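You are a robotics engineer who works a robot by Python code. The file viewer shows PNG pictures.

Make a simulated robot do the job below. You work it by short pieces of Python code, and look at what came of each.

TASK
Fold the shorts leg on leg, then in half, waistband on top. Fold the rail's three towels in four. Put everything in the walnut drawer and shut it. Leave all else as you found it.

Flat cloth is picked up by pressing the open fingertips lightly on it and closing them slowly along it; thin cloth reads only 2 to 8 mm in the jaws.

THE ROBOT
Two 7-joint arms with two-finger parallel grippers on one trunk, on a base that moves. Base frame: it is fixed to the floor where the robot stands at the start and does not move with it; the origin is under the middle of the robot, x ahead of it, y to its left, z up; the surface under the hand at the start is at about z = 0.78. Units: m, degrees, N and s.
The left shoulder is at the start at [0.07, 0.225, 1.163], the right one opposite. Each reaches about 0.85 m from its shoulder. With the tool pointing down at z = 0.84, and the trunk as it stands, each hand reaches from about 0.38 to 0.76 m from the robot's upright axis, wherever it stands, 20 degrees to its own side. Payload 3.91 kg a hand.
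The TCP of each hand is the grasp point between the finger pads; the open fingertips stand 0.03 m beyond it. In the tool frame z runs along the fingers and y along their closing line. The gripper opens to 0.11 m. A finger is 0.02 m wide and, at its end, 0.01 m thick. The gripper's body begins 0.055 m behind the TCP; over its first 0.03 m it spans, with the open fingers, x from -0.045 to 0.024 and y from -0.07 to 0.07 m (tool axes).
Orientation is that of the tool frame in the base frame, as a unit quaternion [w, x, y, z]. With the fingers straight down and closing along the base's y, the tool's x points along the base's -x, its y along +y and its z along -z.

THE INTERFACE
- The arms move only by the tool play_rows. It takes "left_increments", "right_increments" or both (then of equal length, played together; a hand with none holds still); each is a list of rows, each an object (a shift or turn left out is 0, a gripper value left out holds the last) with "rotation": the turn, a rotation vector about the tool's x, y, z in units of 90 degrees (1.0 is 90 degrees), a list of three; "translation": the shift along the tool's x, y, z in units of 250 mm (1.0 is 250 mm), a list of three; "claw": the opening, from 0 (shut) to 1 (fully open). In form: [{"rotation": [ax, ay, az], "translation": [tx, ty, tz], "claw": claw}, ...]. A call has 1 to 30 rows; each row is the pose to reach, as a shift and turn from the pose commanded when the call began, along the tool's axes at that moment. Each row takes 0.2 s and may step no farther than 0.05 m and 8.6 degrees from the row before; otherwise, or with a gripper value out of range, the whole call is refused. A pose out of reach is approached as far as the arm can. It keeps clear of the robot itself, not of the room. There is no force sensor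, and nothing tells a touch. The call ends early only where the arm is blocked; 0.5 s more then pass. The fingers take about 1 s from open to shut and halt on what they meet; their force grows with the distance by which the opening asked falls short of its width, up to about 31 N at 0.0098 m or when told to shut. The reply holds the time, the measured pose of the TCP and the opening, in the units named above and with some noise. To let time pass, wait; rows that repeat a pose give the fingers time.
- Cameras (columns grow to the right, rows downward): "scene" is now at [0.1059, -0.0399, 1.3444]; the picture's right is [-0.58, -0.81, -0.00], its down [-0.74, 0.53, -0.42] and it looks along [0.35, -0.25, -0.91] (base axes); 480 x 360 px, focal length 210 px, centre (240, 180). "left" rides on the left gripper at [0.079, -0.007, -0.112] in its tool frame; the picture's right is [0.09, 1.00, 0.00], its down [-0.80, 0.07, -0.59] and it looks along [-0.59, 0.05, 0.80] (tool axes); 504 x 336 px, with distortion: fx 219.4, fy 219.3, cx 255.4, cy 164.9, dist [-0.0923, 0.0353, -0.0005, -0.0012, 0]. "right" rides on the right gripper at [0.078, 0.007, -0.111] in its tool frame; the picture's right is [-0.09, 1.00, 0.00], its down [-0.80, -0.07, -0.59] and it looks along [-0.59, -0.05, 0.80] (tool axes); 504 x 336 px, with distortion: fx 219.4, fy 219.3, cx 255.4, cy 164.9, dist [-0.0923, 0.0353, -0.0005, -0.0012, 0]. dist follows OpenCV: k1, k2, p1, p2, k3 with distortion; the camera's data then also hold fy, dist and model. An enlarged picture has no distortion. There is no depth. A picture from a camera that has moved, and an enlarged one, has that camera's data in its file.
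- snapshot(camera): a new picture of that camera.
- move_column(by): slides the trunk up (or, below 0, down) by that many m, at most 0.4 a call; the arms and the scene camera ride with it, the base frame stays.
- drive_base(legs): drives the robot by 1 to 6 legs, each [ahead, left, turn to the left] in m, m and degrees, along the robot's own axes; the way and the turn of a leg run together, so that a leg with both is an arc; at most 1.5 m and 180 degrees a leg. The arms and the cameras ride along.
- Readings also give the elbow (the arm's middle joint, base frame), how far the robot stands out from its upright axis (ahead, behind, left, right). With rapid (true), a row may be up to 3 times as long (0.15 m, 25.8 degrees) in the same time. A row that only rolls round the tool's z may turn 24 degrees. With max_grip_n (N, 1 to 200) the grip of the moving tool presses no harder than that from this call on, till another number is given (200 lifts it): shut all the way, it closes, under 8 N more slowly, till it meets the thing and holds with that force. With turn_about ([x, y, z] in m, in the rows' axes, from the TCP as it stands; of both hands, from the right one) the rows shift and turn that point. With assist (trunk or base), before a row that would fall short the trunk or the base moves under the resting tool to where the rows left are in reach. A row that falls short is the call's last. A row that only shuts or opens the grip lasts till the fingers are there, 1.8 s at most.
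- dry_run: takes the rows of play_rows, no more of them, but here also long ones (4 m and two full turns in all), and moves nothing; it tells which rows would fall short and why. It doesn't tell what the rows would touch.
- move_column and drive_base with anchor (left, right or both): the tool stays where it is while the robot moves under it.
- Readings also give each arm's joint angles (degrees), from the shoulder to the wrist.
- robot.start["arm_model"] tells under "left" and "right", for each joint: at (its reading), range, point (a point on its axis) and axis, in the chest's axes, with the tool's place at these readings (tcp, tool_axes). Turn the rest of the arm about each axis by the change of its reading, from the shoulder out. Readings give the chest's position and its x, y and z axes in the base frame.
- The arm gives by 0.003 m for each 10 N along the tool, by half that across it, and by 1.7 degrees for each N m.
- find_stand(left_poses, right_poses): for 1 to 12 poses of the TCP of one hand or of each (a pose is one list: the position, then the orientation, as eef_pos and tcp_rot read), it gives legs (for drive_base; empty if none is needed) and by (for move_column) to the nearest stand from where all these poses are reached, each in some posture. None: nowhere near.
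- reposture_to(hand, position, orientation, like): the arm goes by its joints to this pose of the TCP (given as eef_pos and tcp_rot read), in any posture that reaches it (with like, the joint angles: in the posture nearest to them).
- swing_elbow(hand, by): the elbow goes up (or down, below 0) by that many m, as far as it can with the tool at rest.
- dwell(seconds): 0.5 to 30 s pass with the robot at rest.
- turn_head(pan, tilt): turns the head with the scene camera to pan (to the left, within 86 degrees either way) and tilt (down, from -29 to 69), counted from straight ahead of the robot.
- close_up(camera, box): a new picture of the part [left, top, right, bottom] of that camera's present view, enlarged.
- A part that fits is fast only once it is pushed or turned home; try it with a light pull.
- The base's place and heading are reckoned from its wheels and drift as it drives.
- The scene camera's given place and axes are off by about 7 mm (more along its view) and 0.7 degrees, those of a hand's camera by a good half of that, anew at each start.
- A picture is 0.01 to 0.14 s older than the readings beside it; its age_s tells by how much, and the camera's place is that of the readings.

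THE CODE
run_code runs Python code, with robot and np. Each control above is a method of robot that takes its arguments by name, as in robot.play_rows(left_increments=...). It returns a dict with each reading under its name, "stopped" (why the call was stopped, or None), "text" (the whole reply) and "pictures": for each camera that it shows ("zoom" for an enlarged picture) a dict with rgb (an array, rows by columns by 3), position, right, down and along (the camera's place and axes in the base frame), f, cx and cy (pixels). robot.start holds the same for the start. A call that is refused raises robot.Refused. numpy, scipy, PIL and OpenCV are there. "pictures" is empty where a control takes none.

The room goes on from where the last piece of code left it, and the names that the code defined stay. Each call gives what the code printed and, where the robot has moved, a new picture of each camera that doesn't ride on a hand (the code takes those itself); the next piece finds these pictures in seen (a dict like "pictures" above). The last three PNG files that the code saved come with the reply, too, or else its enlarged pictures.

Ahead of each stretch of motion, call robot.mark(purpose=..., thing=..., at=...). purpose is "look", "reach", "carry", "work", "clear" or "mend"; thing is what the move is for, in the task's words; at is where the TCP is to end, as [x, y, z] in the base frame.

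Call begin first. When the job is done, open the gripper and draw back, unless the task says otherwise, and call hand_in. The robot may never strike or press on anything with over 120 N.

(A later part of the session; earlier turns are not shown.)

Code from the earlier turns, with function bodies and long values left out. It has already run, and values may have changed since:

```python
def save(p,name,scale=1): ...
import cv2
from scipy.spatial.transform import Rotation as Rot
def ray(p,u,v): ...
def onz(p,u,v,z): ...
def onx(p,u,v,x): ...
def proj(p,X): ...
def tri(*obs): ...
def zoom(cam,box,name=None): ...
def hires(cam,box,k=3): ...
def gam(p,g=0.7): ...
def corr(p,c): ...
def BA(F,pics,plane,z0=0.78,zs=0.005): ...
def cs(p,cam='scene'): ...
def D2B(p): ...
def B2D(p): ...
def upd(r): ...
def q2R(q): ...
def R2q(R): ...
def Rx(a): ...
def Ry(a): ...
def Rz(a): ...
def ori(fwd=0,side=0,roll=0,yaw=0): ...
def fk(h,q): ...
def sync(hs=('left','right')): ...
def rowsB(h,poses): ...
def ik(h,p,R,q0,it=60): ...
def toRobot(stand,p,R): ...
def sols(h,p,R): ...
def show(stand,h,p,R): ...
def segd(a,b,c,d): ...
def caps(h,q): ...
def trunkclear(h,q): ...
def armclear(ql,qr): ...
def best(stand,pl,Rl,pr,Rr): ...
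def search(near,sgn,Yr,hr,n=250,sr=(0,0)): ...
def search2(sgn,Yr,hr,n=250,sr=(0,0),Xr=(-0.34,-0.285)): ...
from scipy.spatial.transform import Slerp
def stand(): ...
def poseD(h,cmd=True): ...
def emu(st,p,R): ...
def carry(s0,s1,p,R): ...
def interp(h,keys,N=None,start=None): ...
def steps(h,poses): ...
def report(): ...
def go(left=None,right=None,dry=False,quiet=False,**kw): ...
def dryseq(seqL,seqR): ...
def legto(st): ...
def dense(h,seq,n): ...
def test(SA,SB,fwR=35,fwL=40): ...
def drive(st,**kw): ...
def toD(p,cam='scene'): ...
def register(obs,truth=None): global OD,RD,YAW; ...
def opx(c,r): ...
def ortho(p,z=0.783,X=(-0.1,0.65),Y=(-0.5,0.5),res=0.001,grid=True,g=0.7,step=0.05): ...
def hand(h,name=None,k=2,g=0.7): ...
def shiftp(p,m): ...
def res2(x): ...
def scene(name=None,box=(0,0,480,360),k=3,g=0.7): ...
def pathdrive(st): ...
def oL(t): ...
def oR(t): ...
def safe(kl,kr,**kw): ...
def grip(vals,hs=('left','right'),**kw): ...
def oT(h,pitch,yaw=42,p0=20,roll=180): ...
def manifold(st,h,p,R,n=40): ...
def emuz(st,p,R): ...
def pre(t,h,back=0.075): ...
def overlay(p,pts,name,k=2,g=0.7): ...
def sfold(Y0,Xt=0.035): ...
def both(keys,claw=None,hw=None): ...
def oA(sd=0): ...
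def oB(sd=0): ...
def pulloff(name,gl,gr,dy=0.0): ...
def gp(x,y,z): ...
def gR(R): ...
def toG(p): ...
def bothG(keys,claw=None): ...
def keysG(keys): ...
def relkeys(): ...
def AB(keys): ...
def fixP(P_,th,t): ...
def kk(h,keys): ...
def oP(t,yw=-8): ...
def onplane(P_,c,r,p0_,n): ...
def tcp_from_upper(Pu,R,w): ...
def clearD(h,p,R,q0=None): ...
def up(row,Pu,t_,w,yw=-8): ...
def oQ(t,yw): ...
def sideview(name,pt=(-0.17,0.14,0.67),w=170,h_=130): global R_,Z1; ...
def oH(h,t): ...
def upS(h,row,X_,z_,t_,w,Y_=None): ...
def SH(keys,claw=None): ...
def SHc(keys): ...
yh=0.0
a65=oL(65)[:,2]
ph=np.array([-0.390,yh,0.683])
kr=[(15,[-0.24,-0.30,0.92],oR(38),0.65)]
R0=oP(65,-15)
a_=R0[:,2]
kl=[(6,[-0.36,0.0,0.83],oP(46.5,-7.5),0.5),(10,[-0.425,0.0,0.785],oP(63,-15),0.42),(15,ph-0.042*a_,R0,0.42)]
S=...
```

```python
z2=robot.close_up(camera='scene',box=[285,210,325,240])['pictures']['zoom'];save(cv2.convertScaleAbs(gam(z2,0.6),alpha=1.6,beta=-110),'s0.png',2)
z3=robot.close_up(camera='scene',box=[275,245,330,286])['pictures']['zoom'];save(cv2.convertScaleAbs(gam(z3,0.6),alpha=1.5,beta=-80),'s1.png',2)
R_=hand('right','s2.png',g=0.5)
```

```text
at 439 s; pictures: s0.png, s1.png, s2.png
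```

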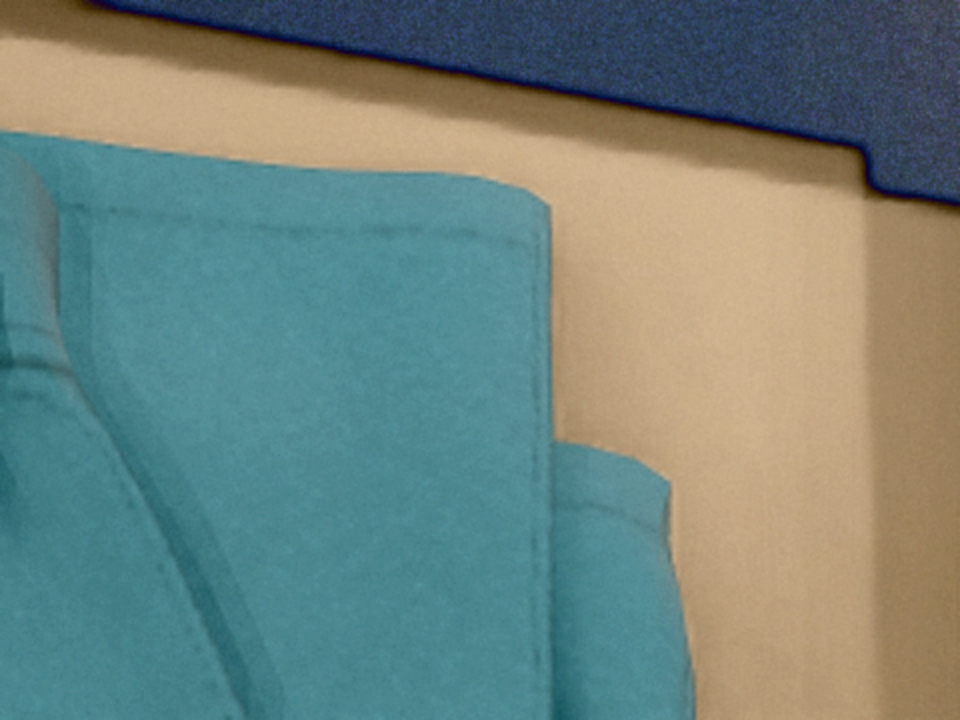

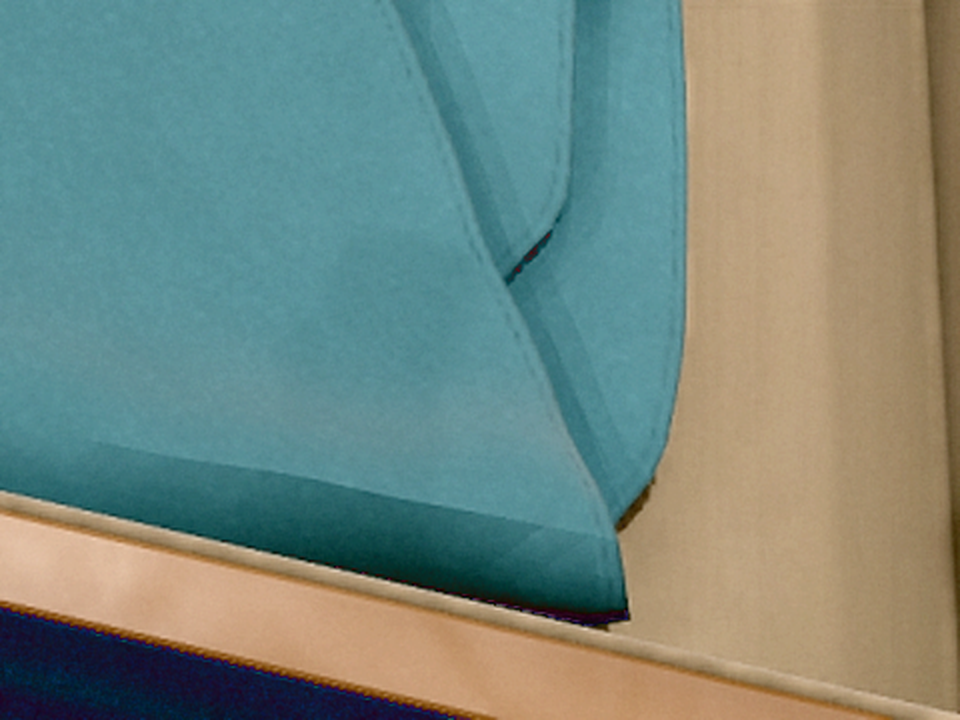

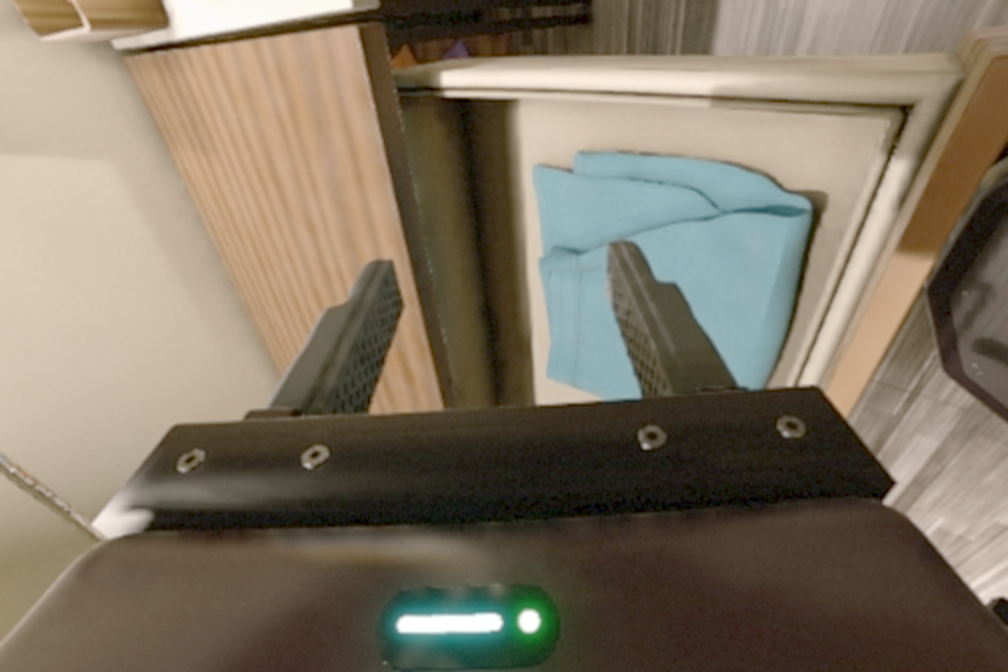

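```python
Z2=toD(z2);Z3=toD(z3)
zr=robot.close_up(camera='right',box=[255,60,420,170])['pictures']['zoom'];ZR=toD(zr,'right');save(gam(zr,0.7),'s0.png',2)
print('top hem',tri((Z2,549/2,207/2),(R_,535/2,166/2)))
print('bottom hem',tri((Z2,670/2,485/2),(R_,579/2,153/2)))
print('fold corner',tri((Z3,628/2,618/2),(R_,812/2,205/2)))
print('waist left',tri((S,611,291),(R_,547/2,378/2)))
```

```text
top hem (array([-0.0398, -0.2478,  0.6268]), [0.0005, 0.0005])
bottom hem (array([-0.0938, -0.2672,  0.6307]), [0.0013, 0.0013])
fold corner (array([-0.294 , -0.2566,  0.6452]), [0.0011, 0.0011])
waist left (array([-0.0555,  0.0308,  0.6398]), [0.0018, 0.0018])
at 439 s; pictures: s0.png
```

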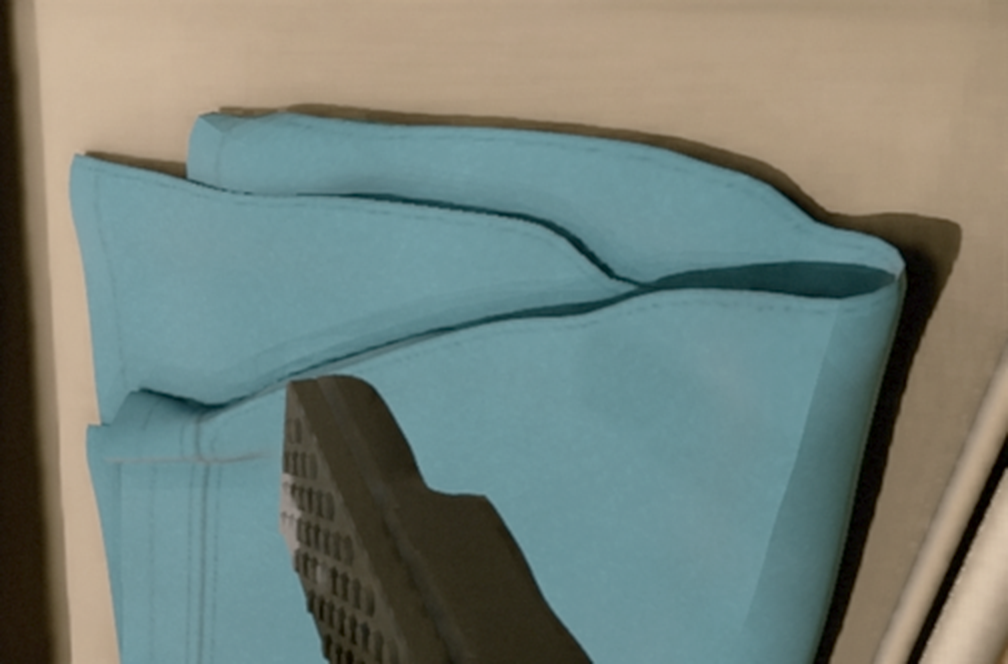

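```python
RLp=ori(fwd=35,roll=180);RRp=oR(0)
def mid(Ra,Rb,f_): return Slerp([0,1],Rot.from_matrix([Ra,Rb]))(f_).as_matrix()
print(np.degrees(Rot.from_matrix(oP(63,-15).T@RLp).magnitude()))
kl=[(4,[-0.425,0.005,0.785],oP(63,-15),0.5),(8,[-0.36,0.0,0.84],mid(oP(63,-15),RLp,0.25),0.6),(16,[-0.17,-0.05,0.80],mid(oP(63,-15),RLp,0.8),0.9),(22,[-0.088,-0.07,0.69],RLp,1.0)]
kr=[(10,[-0.2,-0.275,0.85],oR(20),0.8),(22,[-0.17,-0.264,0.69],RRp,0.9)]
go(kl+[(26,[-0.078,-0.07,0.654],RLp,1.0),(30,None,None,None)],kr+[(26,[-0.17,-0.264,0.65],RRp,0.9),(30,[-0.137,-0.264,0.65],RRp,0.9)],dry=True)
print(clearD('left',[-0.078,-0.07,0.654],RLp,[25,5,-50,60,20,-40,20]),clearD('right',[-0.17,-0.264,0.65],RRp))
```

```text
84.4034147340219
{'left': (0.028, 5.8), 'right': (0.015, 1.8)} 30
every row is in reach
(array([  58.,    0., -105.,   37.,  -26.,  -29.,  -60.]), np.float64(0.0), {'front': (0.117, 2), 'front2': (0.132, 2), 'sideL': (0.314, 4), 'sideR': (0.175, 4)}) (array([ 55.,  16., -79.,  39., -63., -20.,  15.]), np.float64(0.0001), {'front': (0.088, 4), 'front2': (0.105, 4), 'sideL': (0.542, 3), 'sideR': (0.017, 3)})
at 439 s; pictures: scene
```

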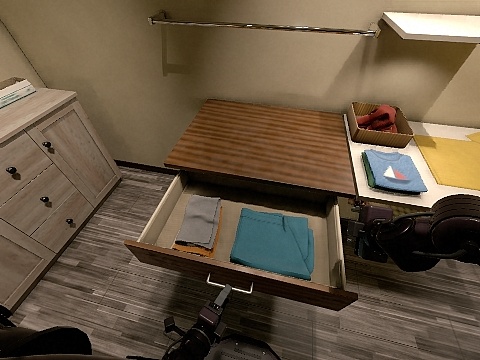

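```python
robot.mark(purpose='mend',thing='shorts (even the lower leg)',at=[float(x) for x in D2B([-0.137,-0.264,0.65])])
go(kl,kr)
L_=hand('left','s1.png',g=0.6);R_=hand('right','s2.png',g=0.6)
def contacts(h,tcp,R,w,xs):
    return [np.array(tcp)+0.03*R[:,2]+s_*(w/2+0.005)*R[:,1]+x_*R[:,0] for s_ in(1,-1) for x_ in xs]
cl_=contacts('left',[-0.078,-0.07,0.658],RLp,0.11,[-0.01]);cr_=contacts('right',[-0.17,-0.264,0.655],RRp,0.099,[-0.01,0.01])
print(np.round(cl_,3),np.round(cr_,3))
overlay(L_,cl_,'s1.png');overlay(R_,cr_,'s2.png')
```

```text
t 444.2 stand [-0.711 -0.089 -1.015] chest z 1.1991 stopped None
  left at [-0.0876 -0.0706  0.6916] off mm [ 0.4 -0.6  1.6] deg 0.4 open 0.11 q [36.2, 9.9, -61.7, 60.2, -8.1, -52.0, -110.5] elbow [-0.45  0.17  0.96]
  right at [-0.1689 -0.2643  0.6907] off mm [ 1.1 -0.3  0.7] deg 0.3 open 0.0988 q [59.5, 22.7, -82.8, 55.2, -68.8, -19.8, 25.6] elbow [-0.39 -0.42  1.06]
[[-0.069 -0.13   0.628]
 [-0.069 -0.01   0.628]] [[-0.224 -0.254  0.625]
 [-0.224 -0.274  0.625]
 [-0.116 -0.254  0.625]
 [-0.116 -0.274  0.625]]
at 444 s; pictures: scene, s1.png, s2.png
```

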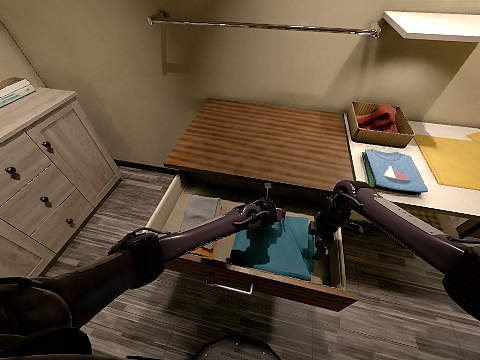

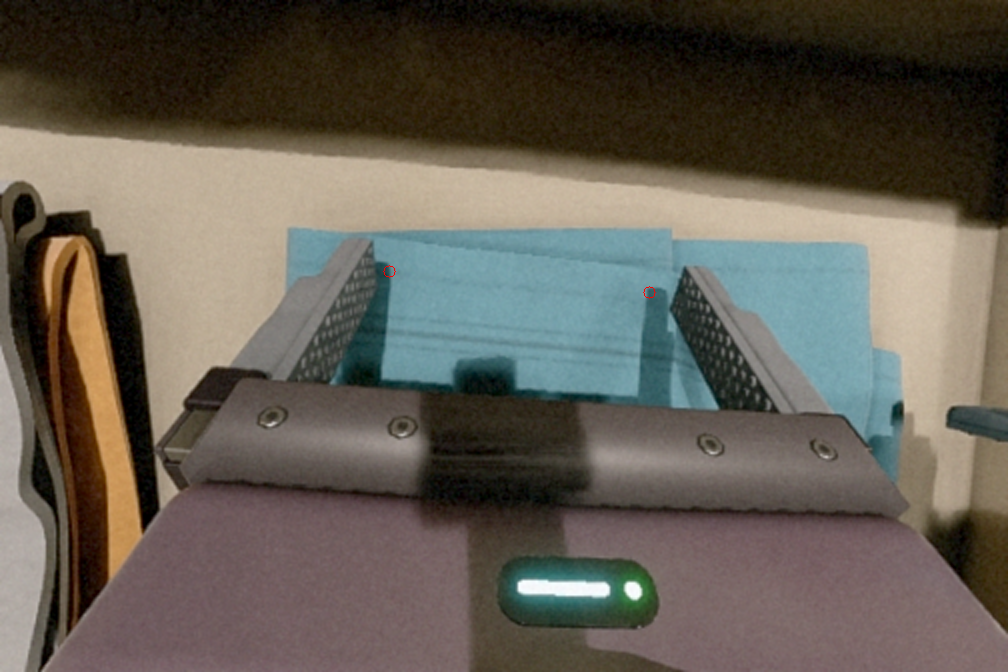

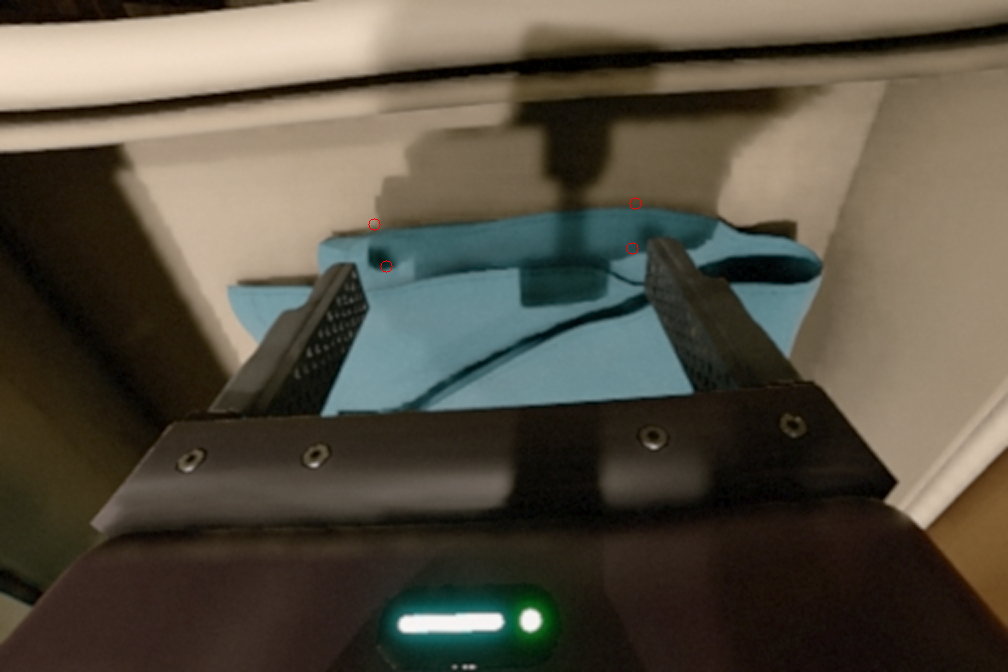

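```python
go([(4,[-0.077,-0.07,0.653],RLp,1.0)],[(4,[-0.171,-0.262,0.6495],RRp,0.9)])
L_=hand('left','s1.png',g=0.6);R_=hand('right','s2.png',g=0.6)
```

```text
t 445.9 stand [-0.711 -0.089 -1.015] chest z 1.1992 stopped None
  left at [-0.0768 -0.0705  0.6558] off mm [ 0.2 -0.5  2.8] deg 0.3 open 0.11 q [38.2, 4.9, -64.0, 47.1, -6.1, -44.3, -111.0] elbow [-0.44  0.14  0.97]
  right at [-0.1698 -0.2628  0.6504] off mm [ 1.2 -0.8  0.9] deg 0.4 open 0.0988 q [56.9, 18.4, -84.6, 46.3, -63.2, -18.3, 20.7] elbow [-0.4  -0.39  1.04]
at 446 s; pictures: scene, s1.png, s2.png
```

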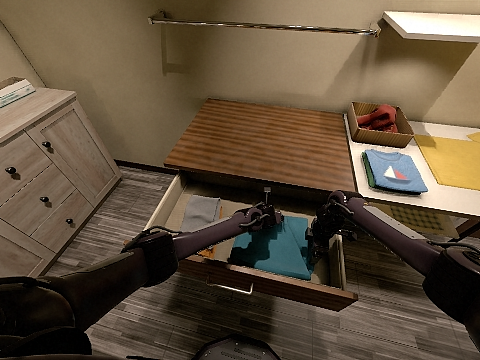

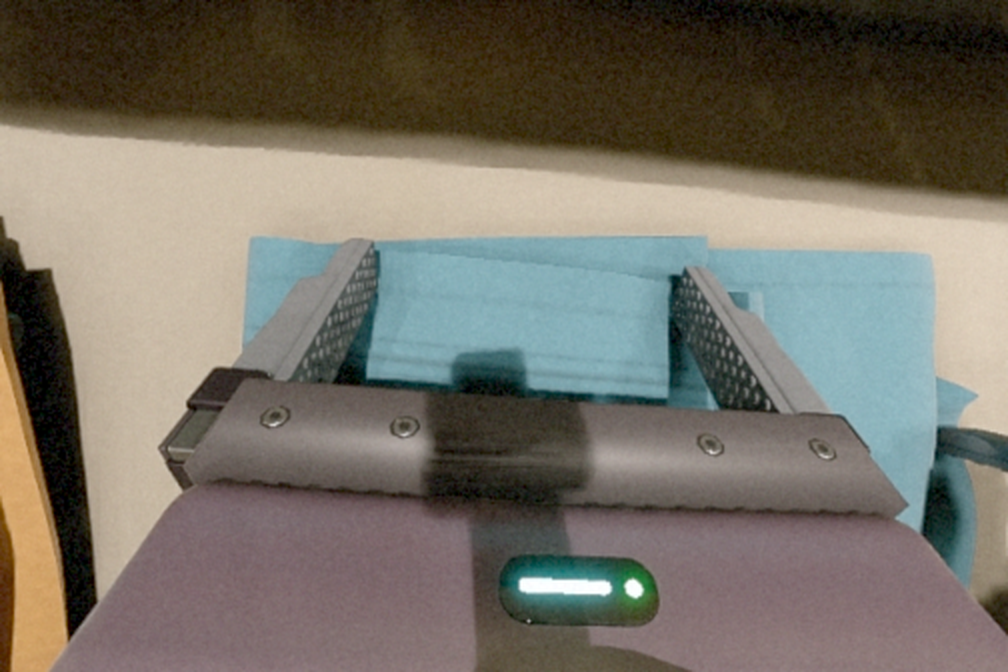

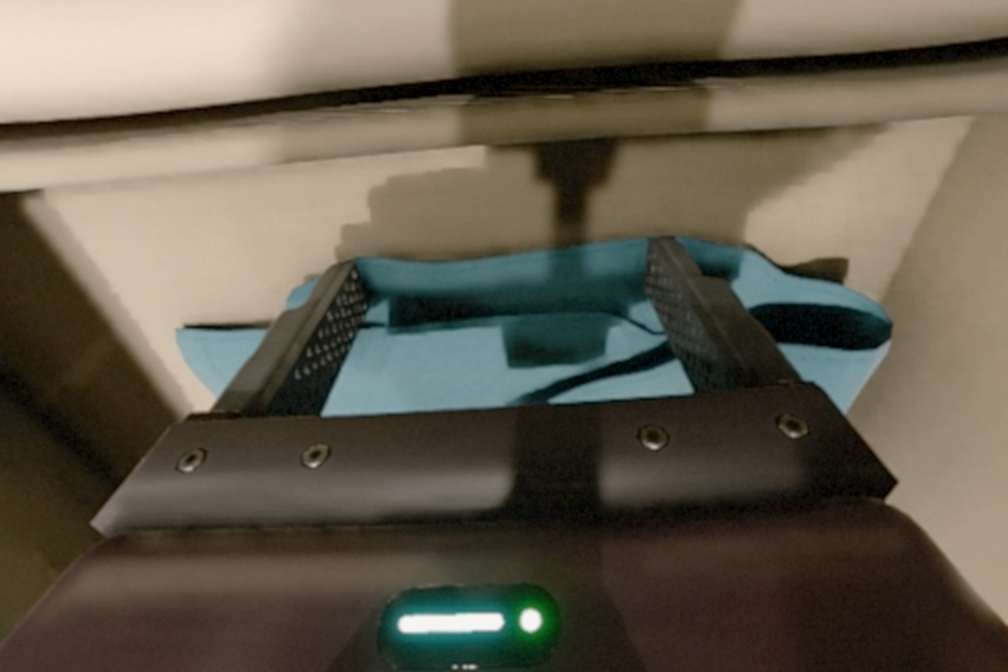

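```python
go([(2,[-0.077,-0.07,0.651],RLp,1.0)],[(2,[-0.171,-0.262,0.647],RRp,0.9),(9,[-0.137,-0.262,0.647],RRp,0.9)])
L_=hand('left','s1.png',g=0.6);R_=hand('right','s2.png',g=0.6);S=scene('s0.png',box=[200,180,360,300],k=6,g=0.5)
```

```text
t 448.9 stand [-0.711 -0.089 -1.015] chest z 1.1992 stopped None
  left at [-0.0766 -0.0707  0.6546] off mm [ 0.4 -0.7  3.6] deg 0.4 open 0.11 q [38.2, 4.6, -64.2, 46.6, -5.8, -44.0, -111.0] elbow [-0.44  0.14  0.97]
  right at [-0.1362 -0.2628  0.6479] off mm [ 0.8 -0.8  0.9] deg 0.3 open 0.0988 q [59.4, 8.0, -85.7, 25.8, -62.0, -12.5, 12.3] elbow [-0.38 -0.34  1.05]
at 449 s; pictures: scene, s1.png, s2.png, s0.png
```

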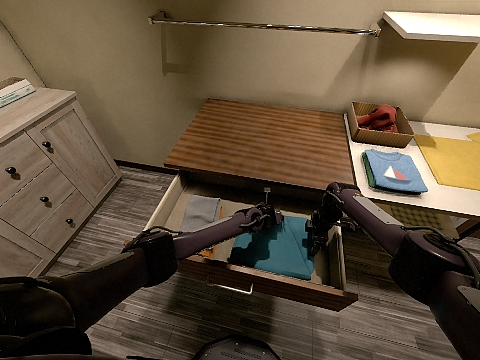

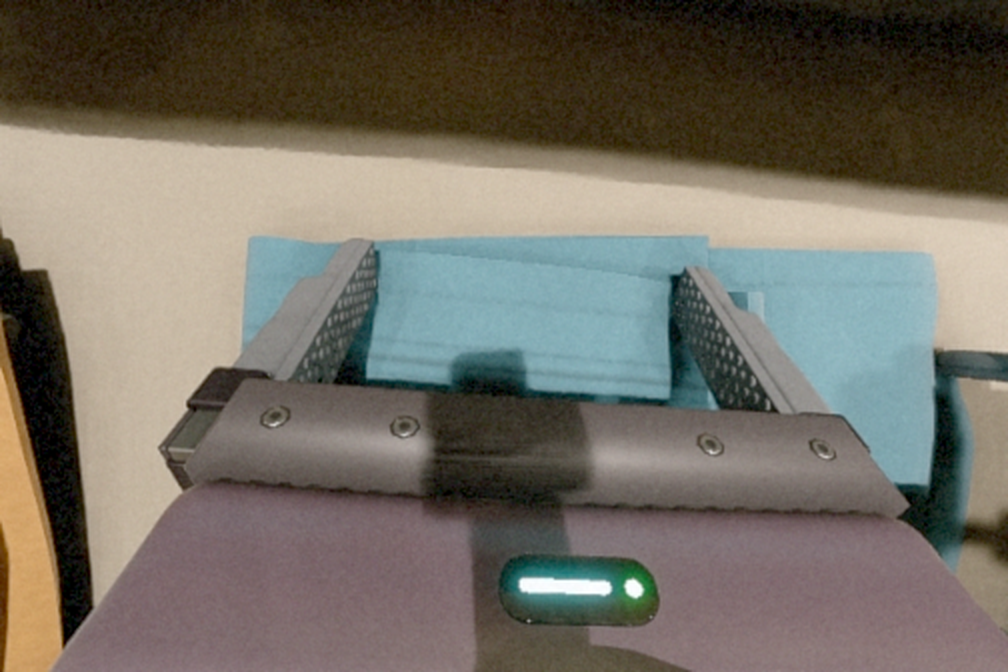

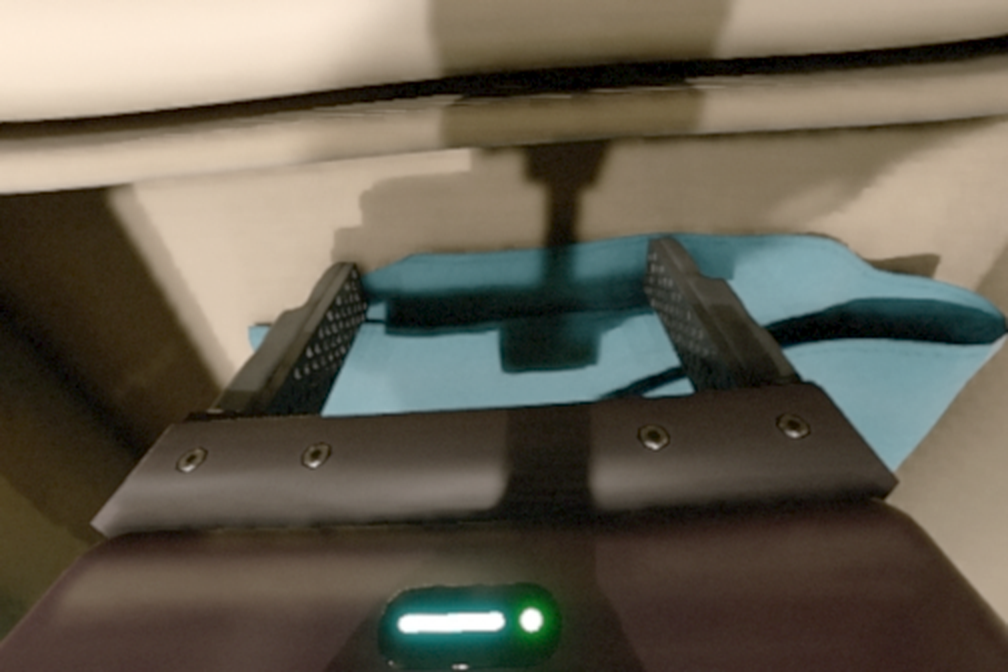

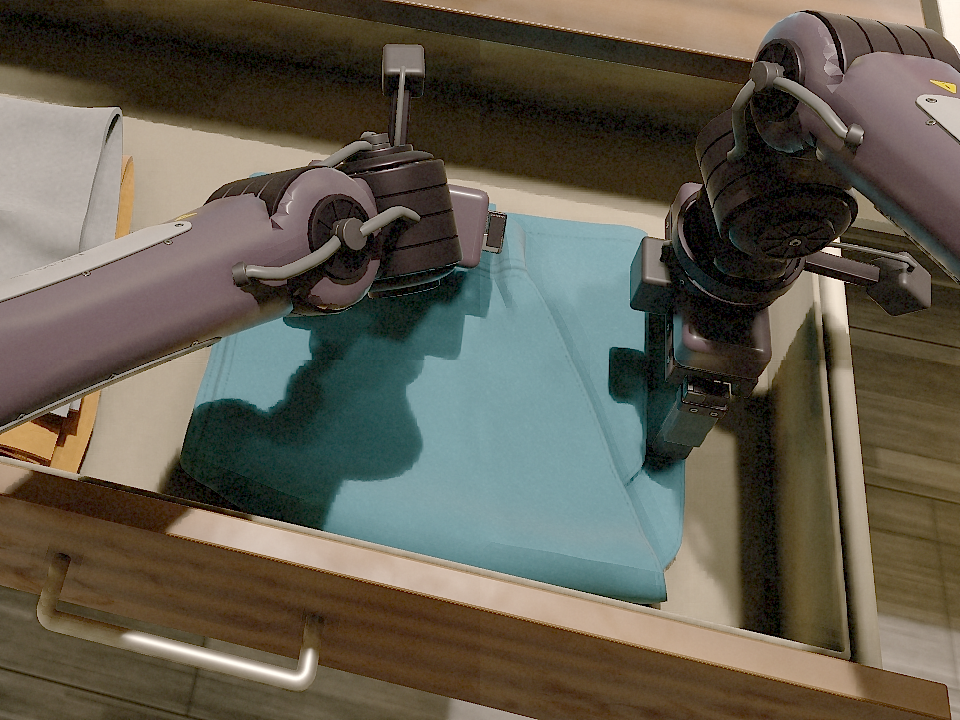

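```python
go(None,[(2,[-0.145,-0.262,0.666],RRp,0.9),(4,[-0.170,-0.262,0.664],RRp,0.9),(7,[-0.172,-0.262,0.642],RRp,0.9)])
R_=hand('right','s2.png',g=0.6)
```

```text
t 450.7 stand [-0.711 -0.089 -1.015] chest z 1.1994 stopped None
  left at [-0.0769 -0.0705  0.6548] off mm [ 0.1 -0.5  3.8] deg 0.4 open 0.11 q [38.3, 4.5, -64.2, 46.2, -5.8, -43.7, -111.0] elbow [-0.44  0.14  0.97]
  right at [-0.1723 -0.263   0.6473] off mm [-0.3 -1.   5.3] deg 0.4 open 0.0988 q [56.2, 18.2, -84.1, 45.7, -62.8, -18.6, 19.9] elbow [-0.4  -0.39  1.04]
at 451 s; pictures: scene, s2.png
```

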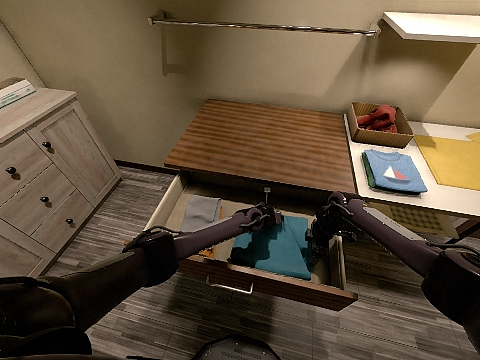

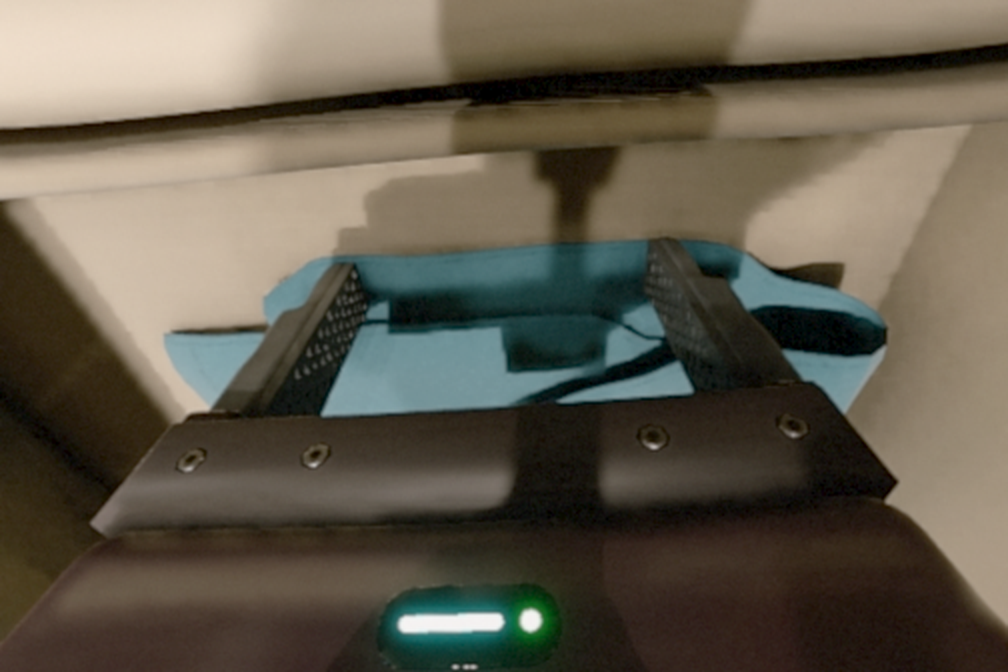

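```python
go(None,[(7,[-0.141,-0.262,0.644],RRp,0.9)])
L_=hand('left','s1.png',g=0.6);R_=hand('right','s2.png',g=0.6);S=scene('s0.png',box=[200,180,360,300],k=6,g=0.5)
```

```text
t 452.6 stand [-0.711 -0.089 -1.015] chest z 1.1992 stopped None
  left at [-0.0761 -0.0703  0.6547] off mm [ 0.9 -0.3  3.7] deg 0.5 open 0.11 q [38.3, 4.5, -64.2, 46.2, -5.8, -43.6, -111.1] elbow [-0.44  0.14  0.97]
  right at [-0.1419 -0.2626  0.6475] off mm [-0.9 -0.6  3.5] deg 0.4 open 0.0985 q [58.8, 9.7, -84.8, 28.9, -62.2, -13.9, 13.1] elbow [-0.38 -0.35  1.05]
at 453 s; pictures: scene, s1.png, s2.png, s0.png
```

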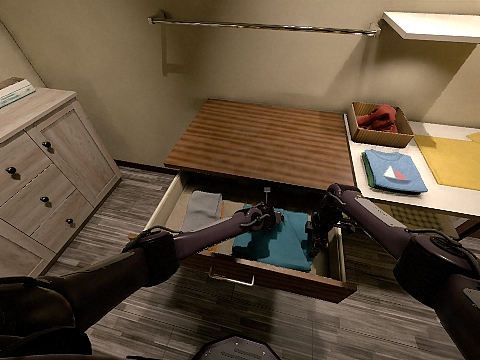

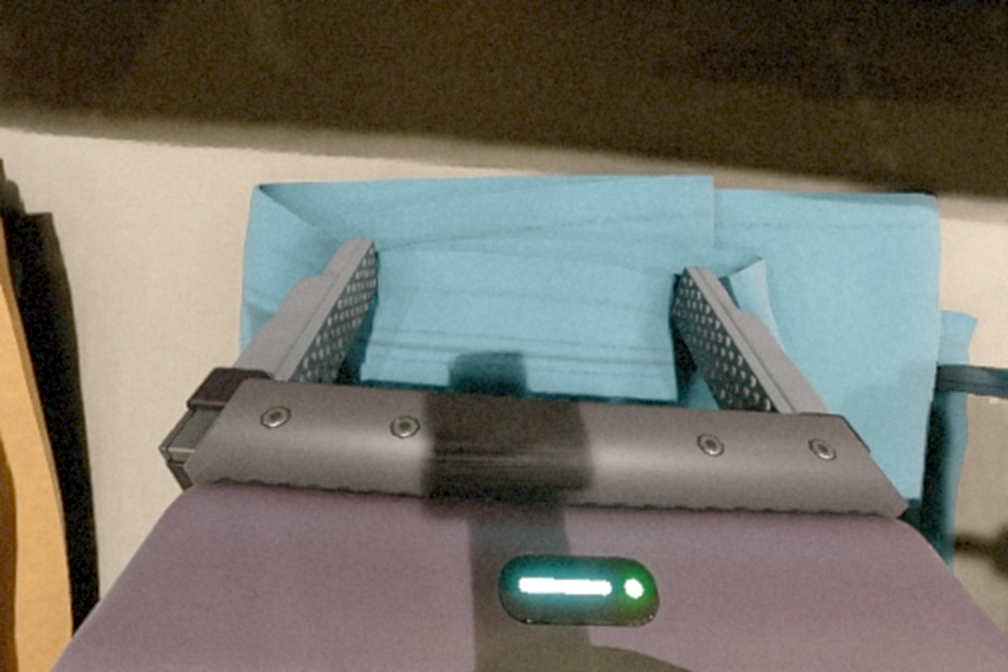

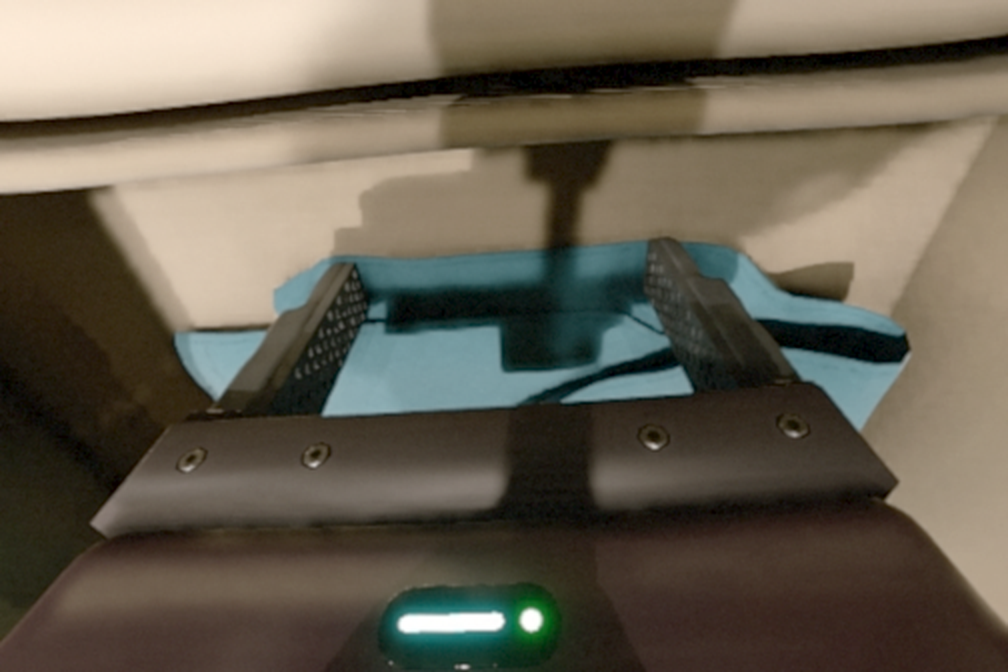

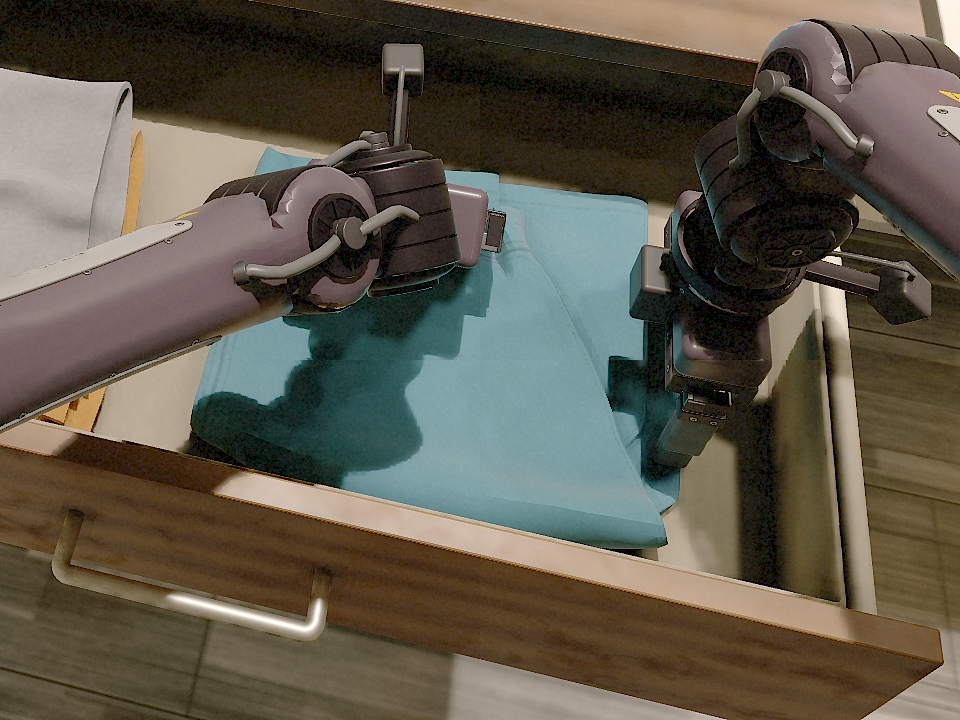

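```python
go(None,[(7,[-0.173,-0.262,0.644],RRp,0.9)])
L_=hand('left','s1.png',g=0.6);S=scene('s0.png',box=[200,180,360,300],k=6,g=0.5)
print(proj(S,[[-0.385,-0.066,0.681]]))
```

```text
t 454.3 stand [-0.711 -0.089 -1.015] chest z 1.1992 stopped None
  left at [-0.0762 -0.0705  0.6542] off mm [ 0.8 -0.5  3.2] deg 0.4 open 0.11 q [38.3, 4.6, -64.1, 46.4, -5.9, -43.8, -111.1] elbow [-0.44  0.14  0.97]
  right at [-0.1714 -0.2623  0.6478] off mm [ 1.6 -0.3  3.8] deg 0.2 open 0.0985 q [56.0, 18.6, -83.5, 46.4, -62.8, -19.3, 20.1] elbow [-0.4  -0.4   1.04]
[[301.4535 681.8146]]
at 454 s; pictures: scene, s1.png, s0.png
```

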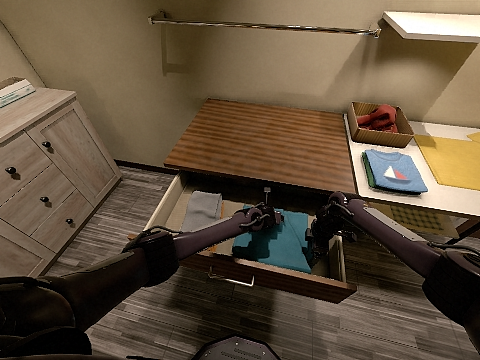

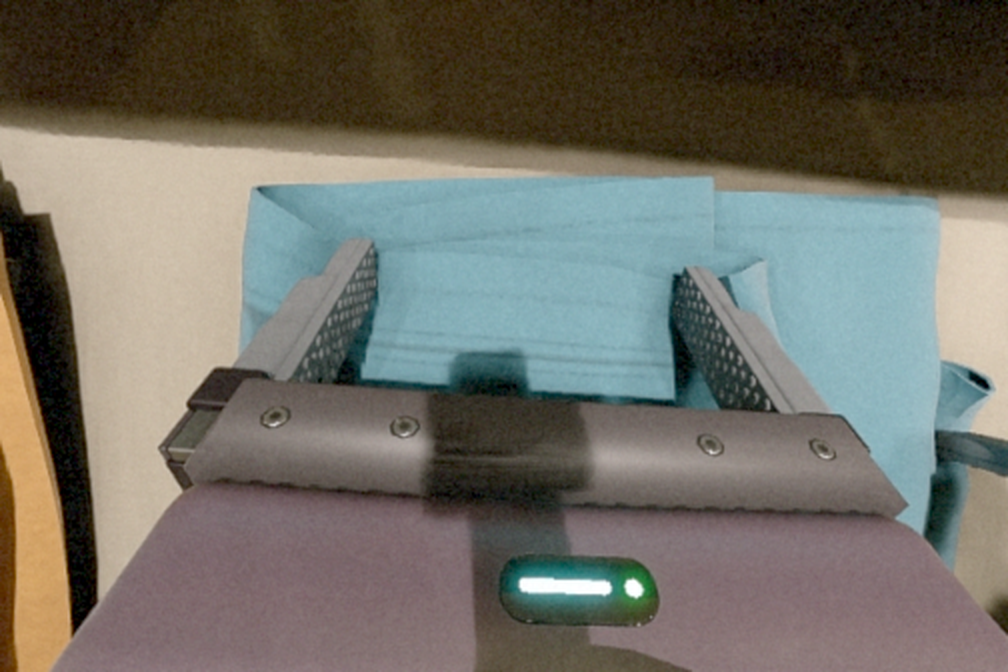

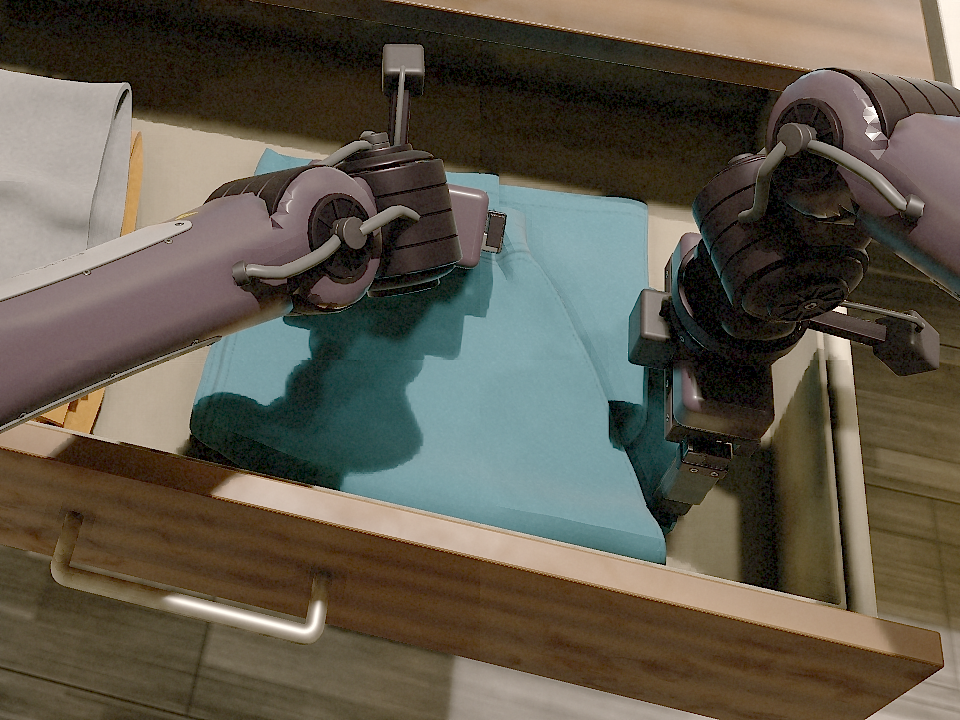

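```python
go(None,[(1,[-0.173,-0.262,0.6452],RRp,0.9),(8,[-0.141,-0.262,0.6452],RRp,0.9)])
L_=hand('left','s1.png',g=0.6);S=scene('s0.png',box=[200,180,360,300],k=6,g=0.5);R_=hand('right','s2.png',g=0.6)
```

```text
t 456.1 stand [-0.711 -0.089 -1.015] chest z 1.1992 stopped None
  left at [-0.0755 -0.0704  0.6544] off mm [ 1.5 -0.4  3.4] deg 0.4 open 0.11 q [38.4, 4.4, -64.2, 45.9, -5.8, -43.5, -111.1] elbow [-0.44  0.14  0.97]
  right at [-0.1425 -0.263   0.6476] off mm [-1.5 -1.   2.4] deg 0.4 open 0.0985 q [58.6, 9.9, -84.3, 29.2, -62.3, -14.4, 12.9] elbow [-0.38 -0.35  1.04]
at 456 s; pictures: scene, s1.png, s0.png, s2.png
```

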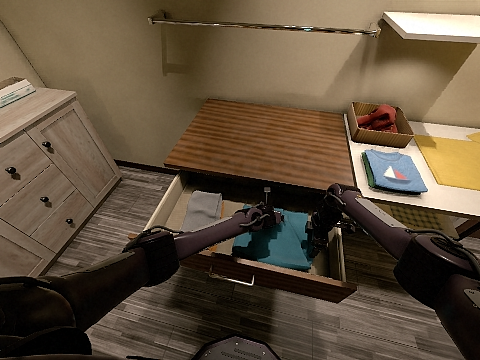

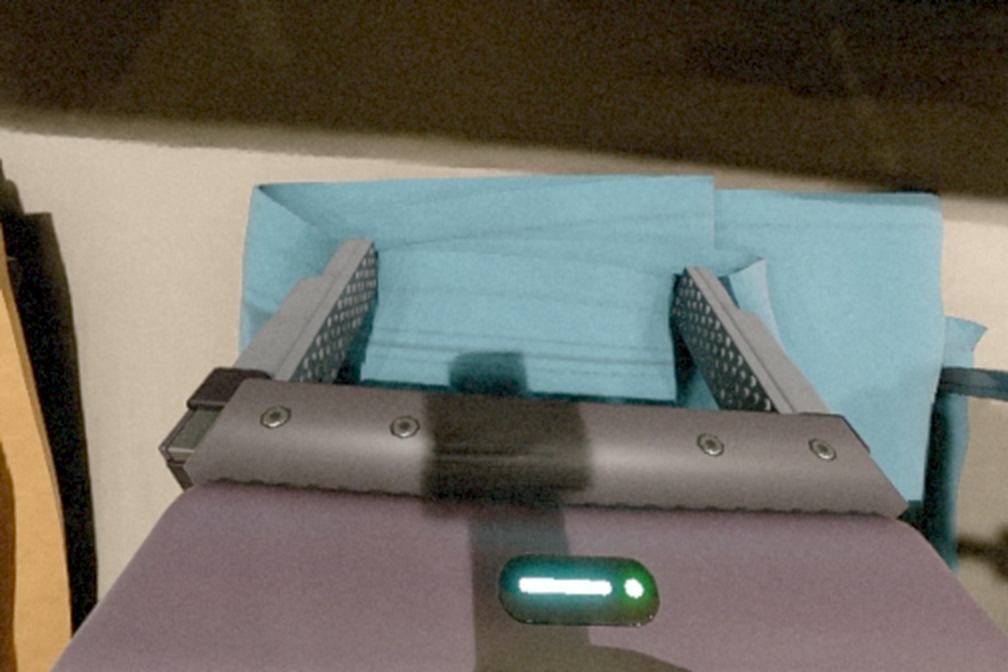

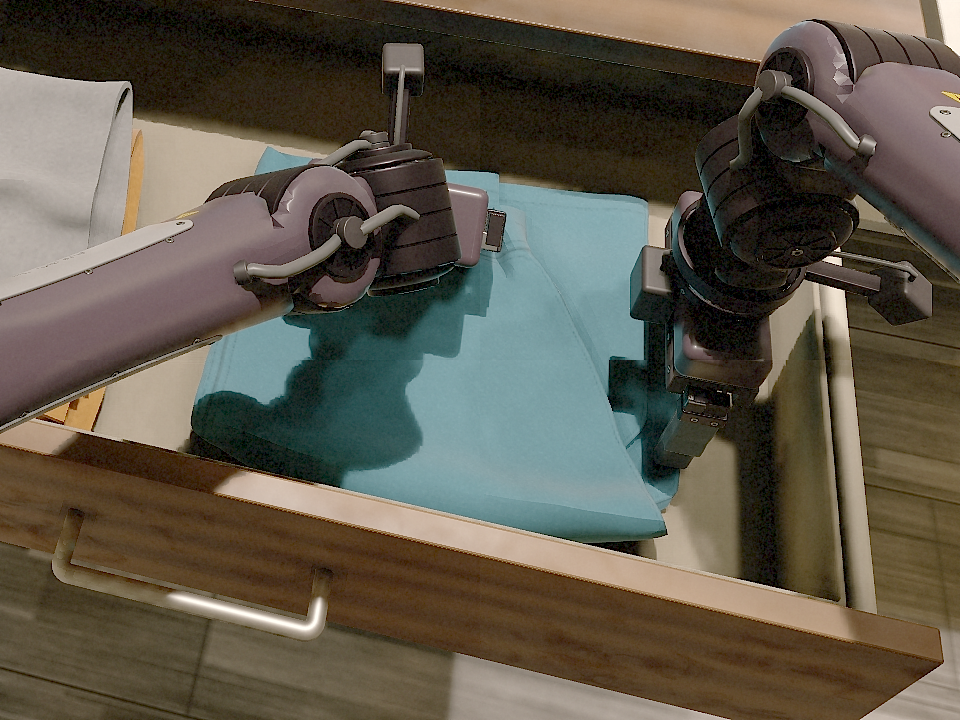

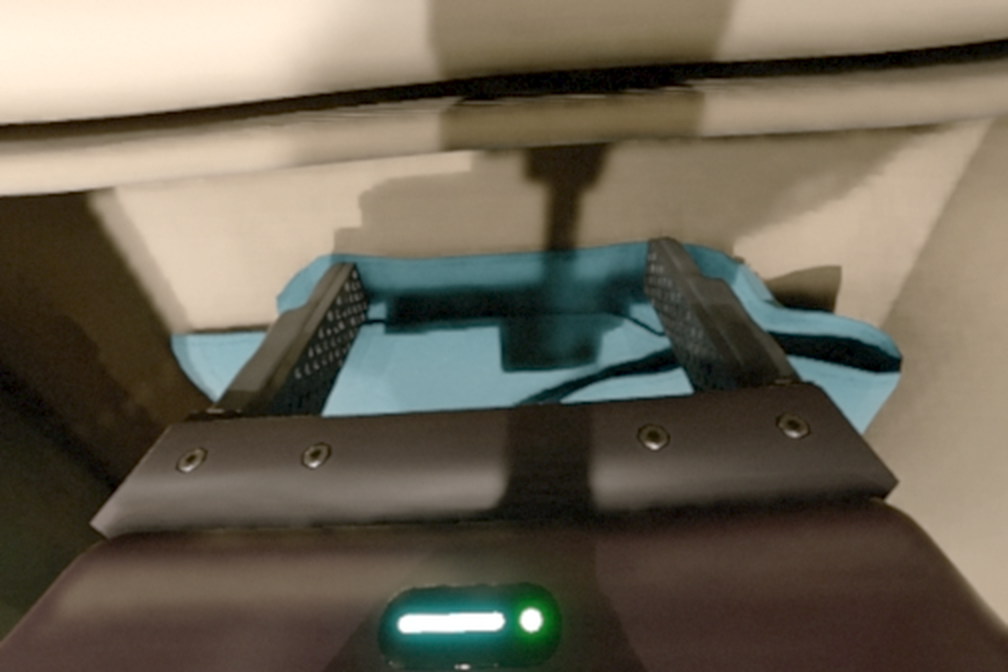

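```python
kl=[(1,[-0.077,-0.07,0.652],RLp,1.0),(7,[-0.047,-0.07,0.652],RLp,1.0),(14,None,None,None)]
kr=[(7,[-0.141,-0.262,0.6452],RRp,0.9),(14,[-0.108,-0.262,0.6452],RRp,0.9)]
go(kl,kr,dry=True);
```

```text
{'left': (0.007, 0.0), 'right': (0.007, 0.0)} 14
every row is in reach
at 456 s; pictures: scene
```

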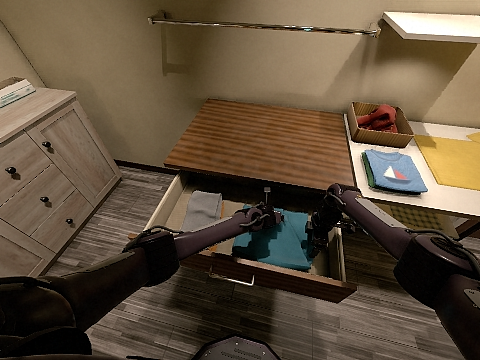

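```python
go(kl[:2],None)
L_=hand('left','s1.png',g=0.6);S=scene('s0.png',box=[200,180,360,300],k=6,g=0.5)
```

```text
t 457.8 stand [-0.711 -0.089 -1.015] chest z 1.1992 stopped None
  left at [-0.0481 -0.0706  0.6543] off mm [-1.1 -0.6  2.3] deg 0.3 open 0.11 q [43.0, -1.4, -62.8, 33.3, -7.7, -38.3, -112.0] elbow [-0.42  0.11  0.99]
  right at [-0.1406 -0.2629  0.6476] off mm [ 0.4 -0.9  2.4] deg 0.4 open 0.0988 q [58.7, 9.7, -84.4, 28.8, -62.1, -14.3, 12.7] elbow [-0.38 -0.35  1.05]
at 458 s; pictures: scene, s1.png, s0.png
```

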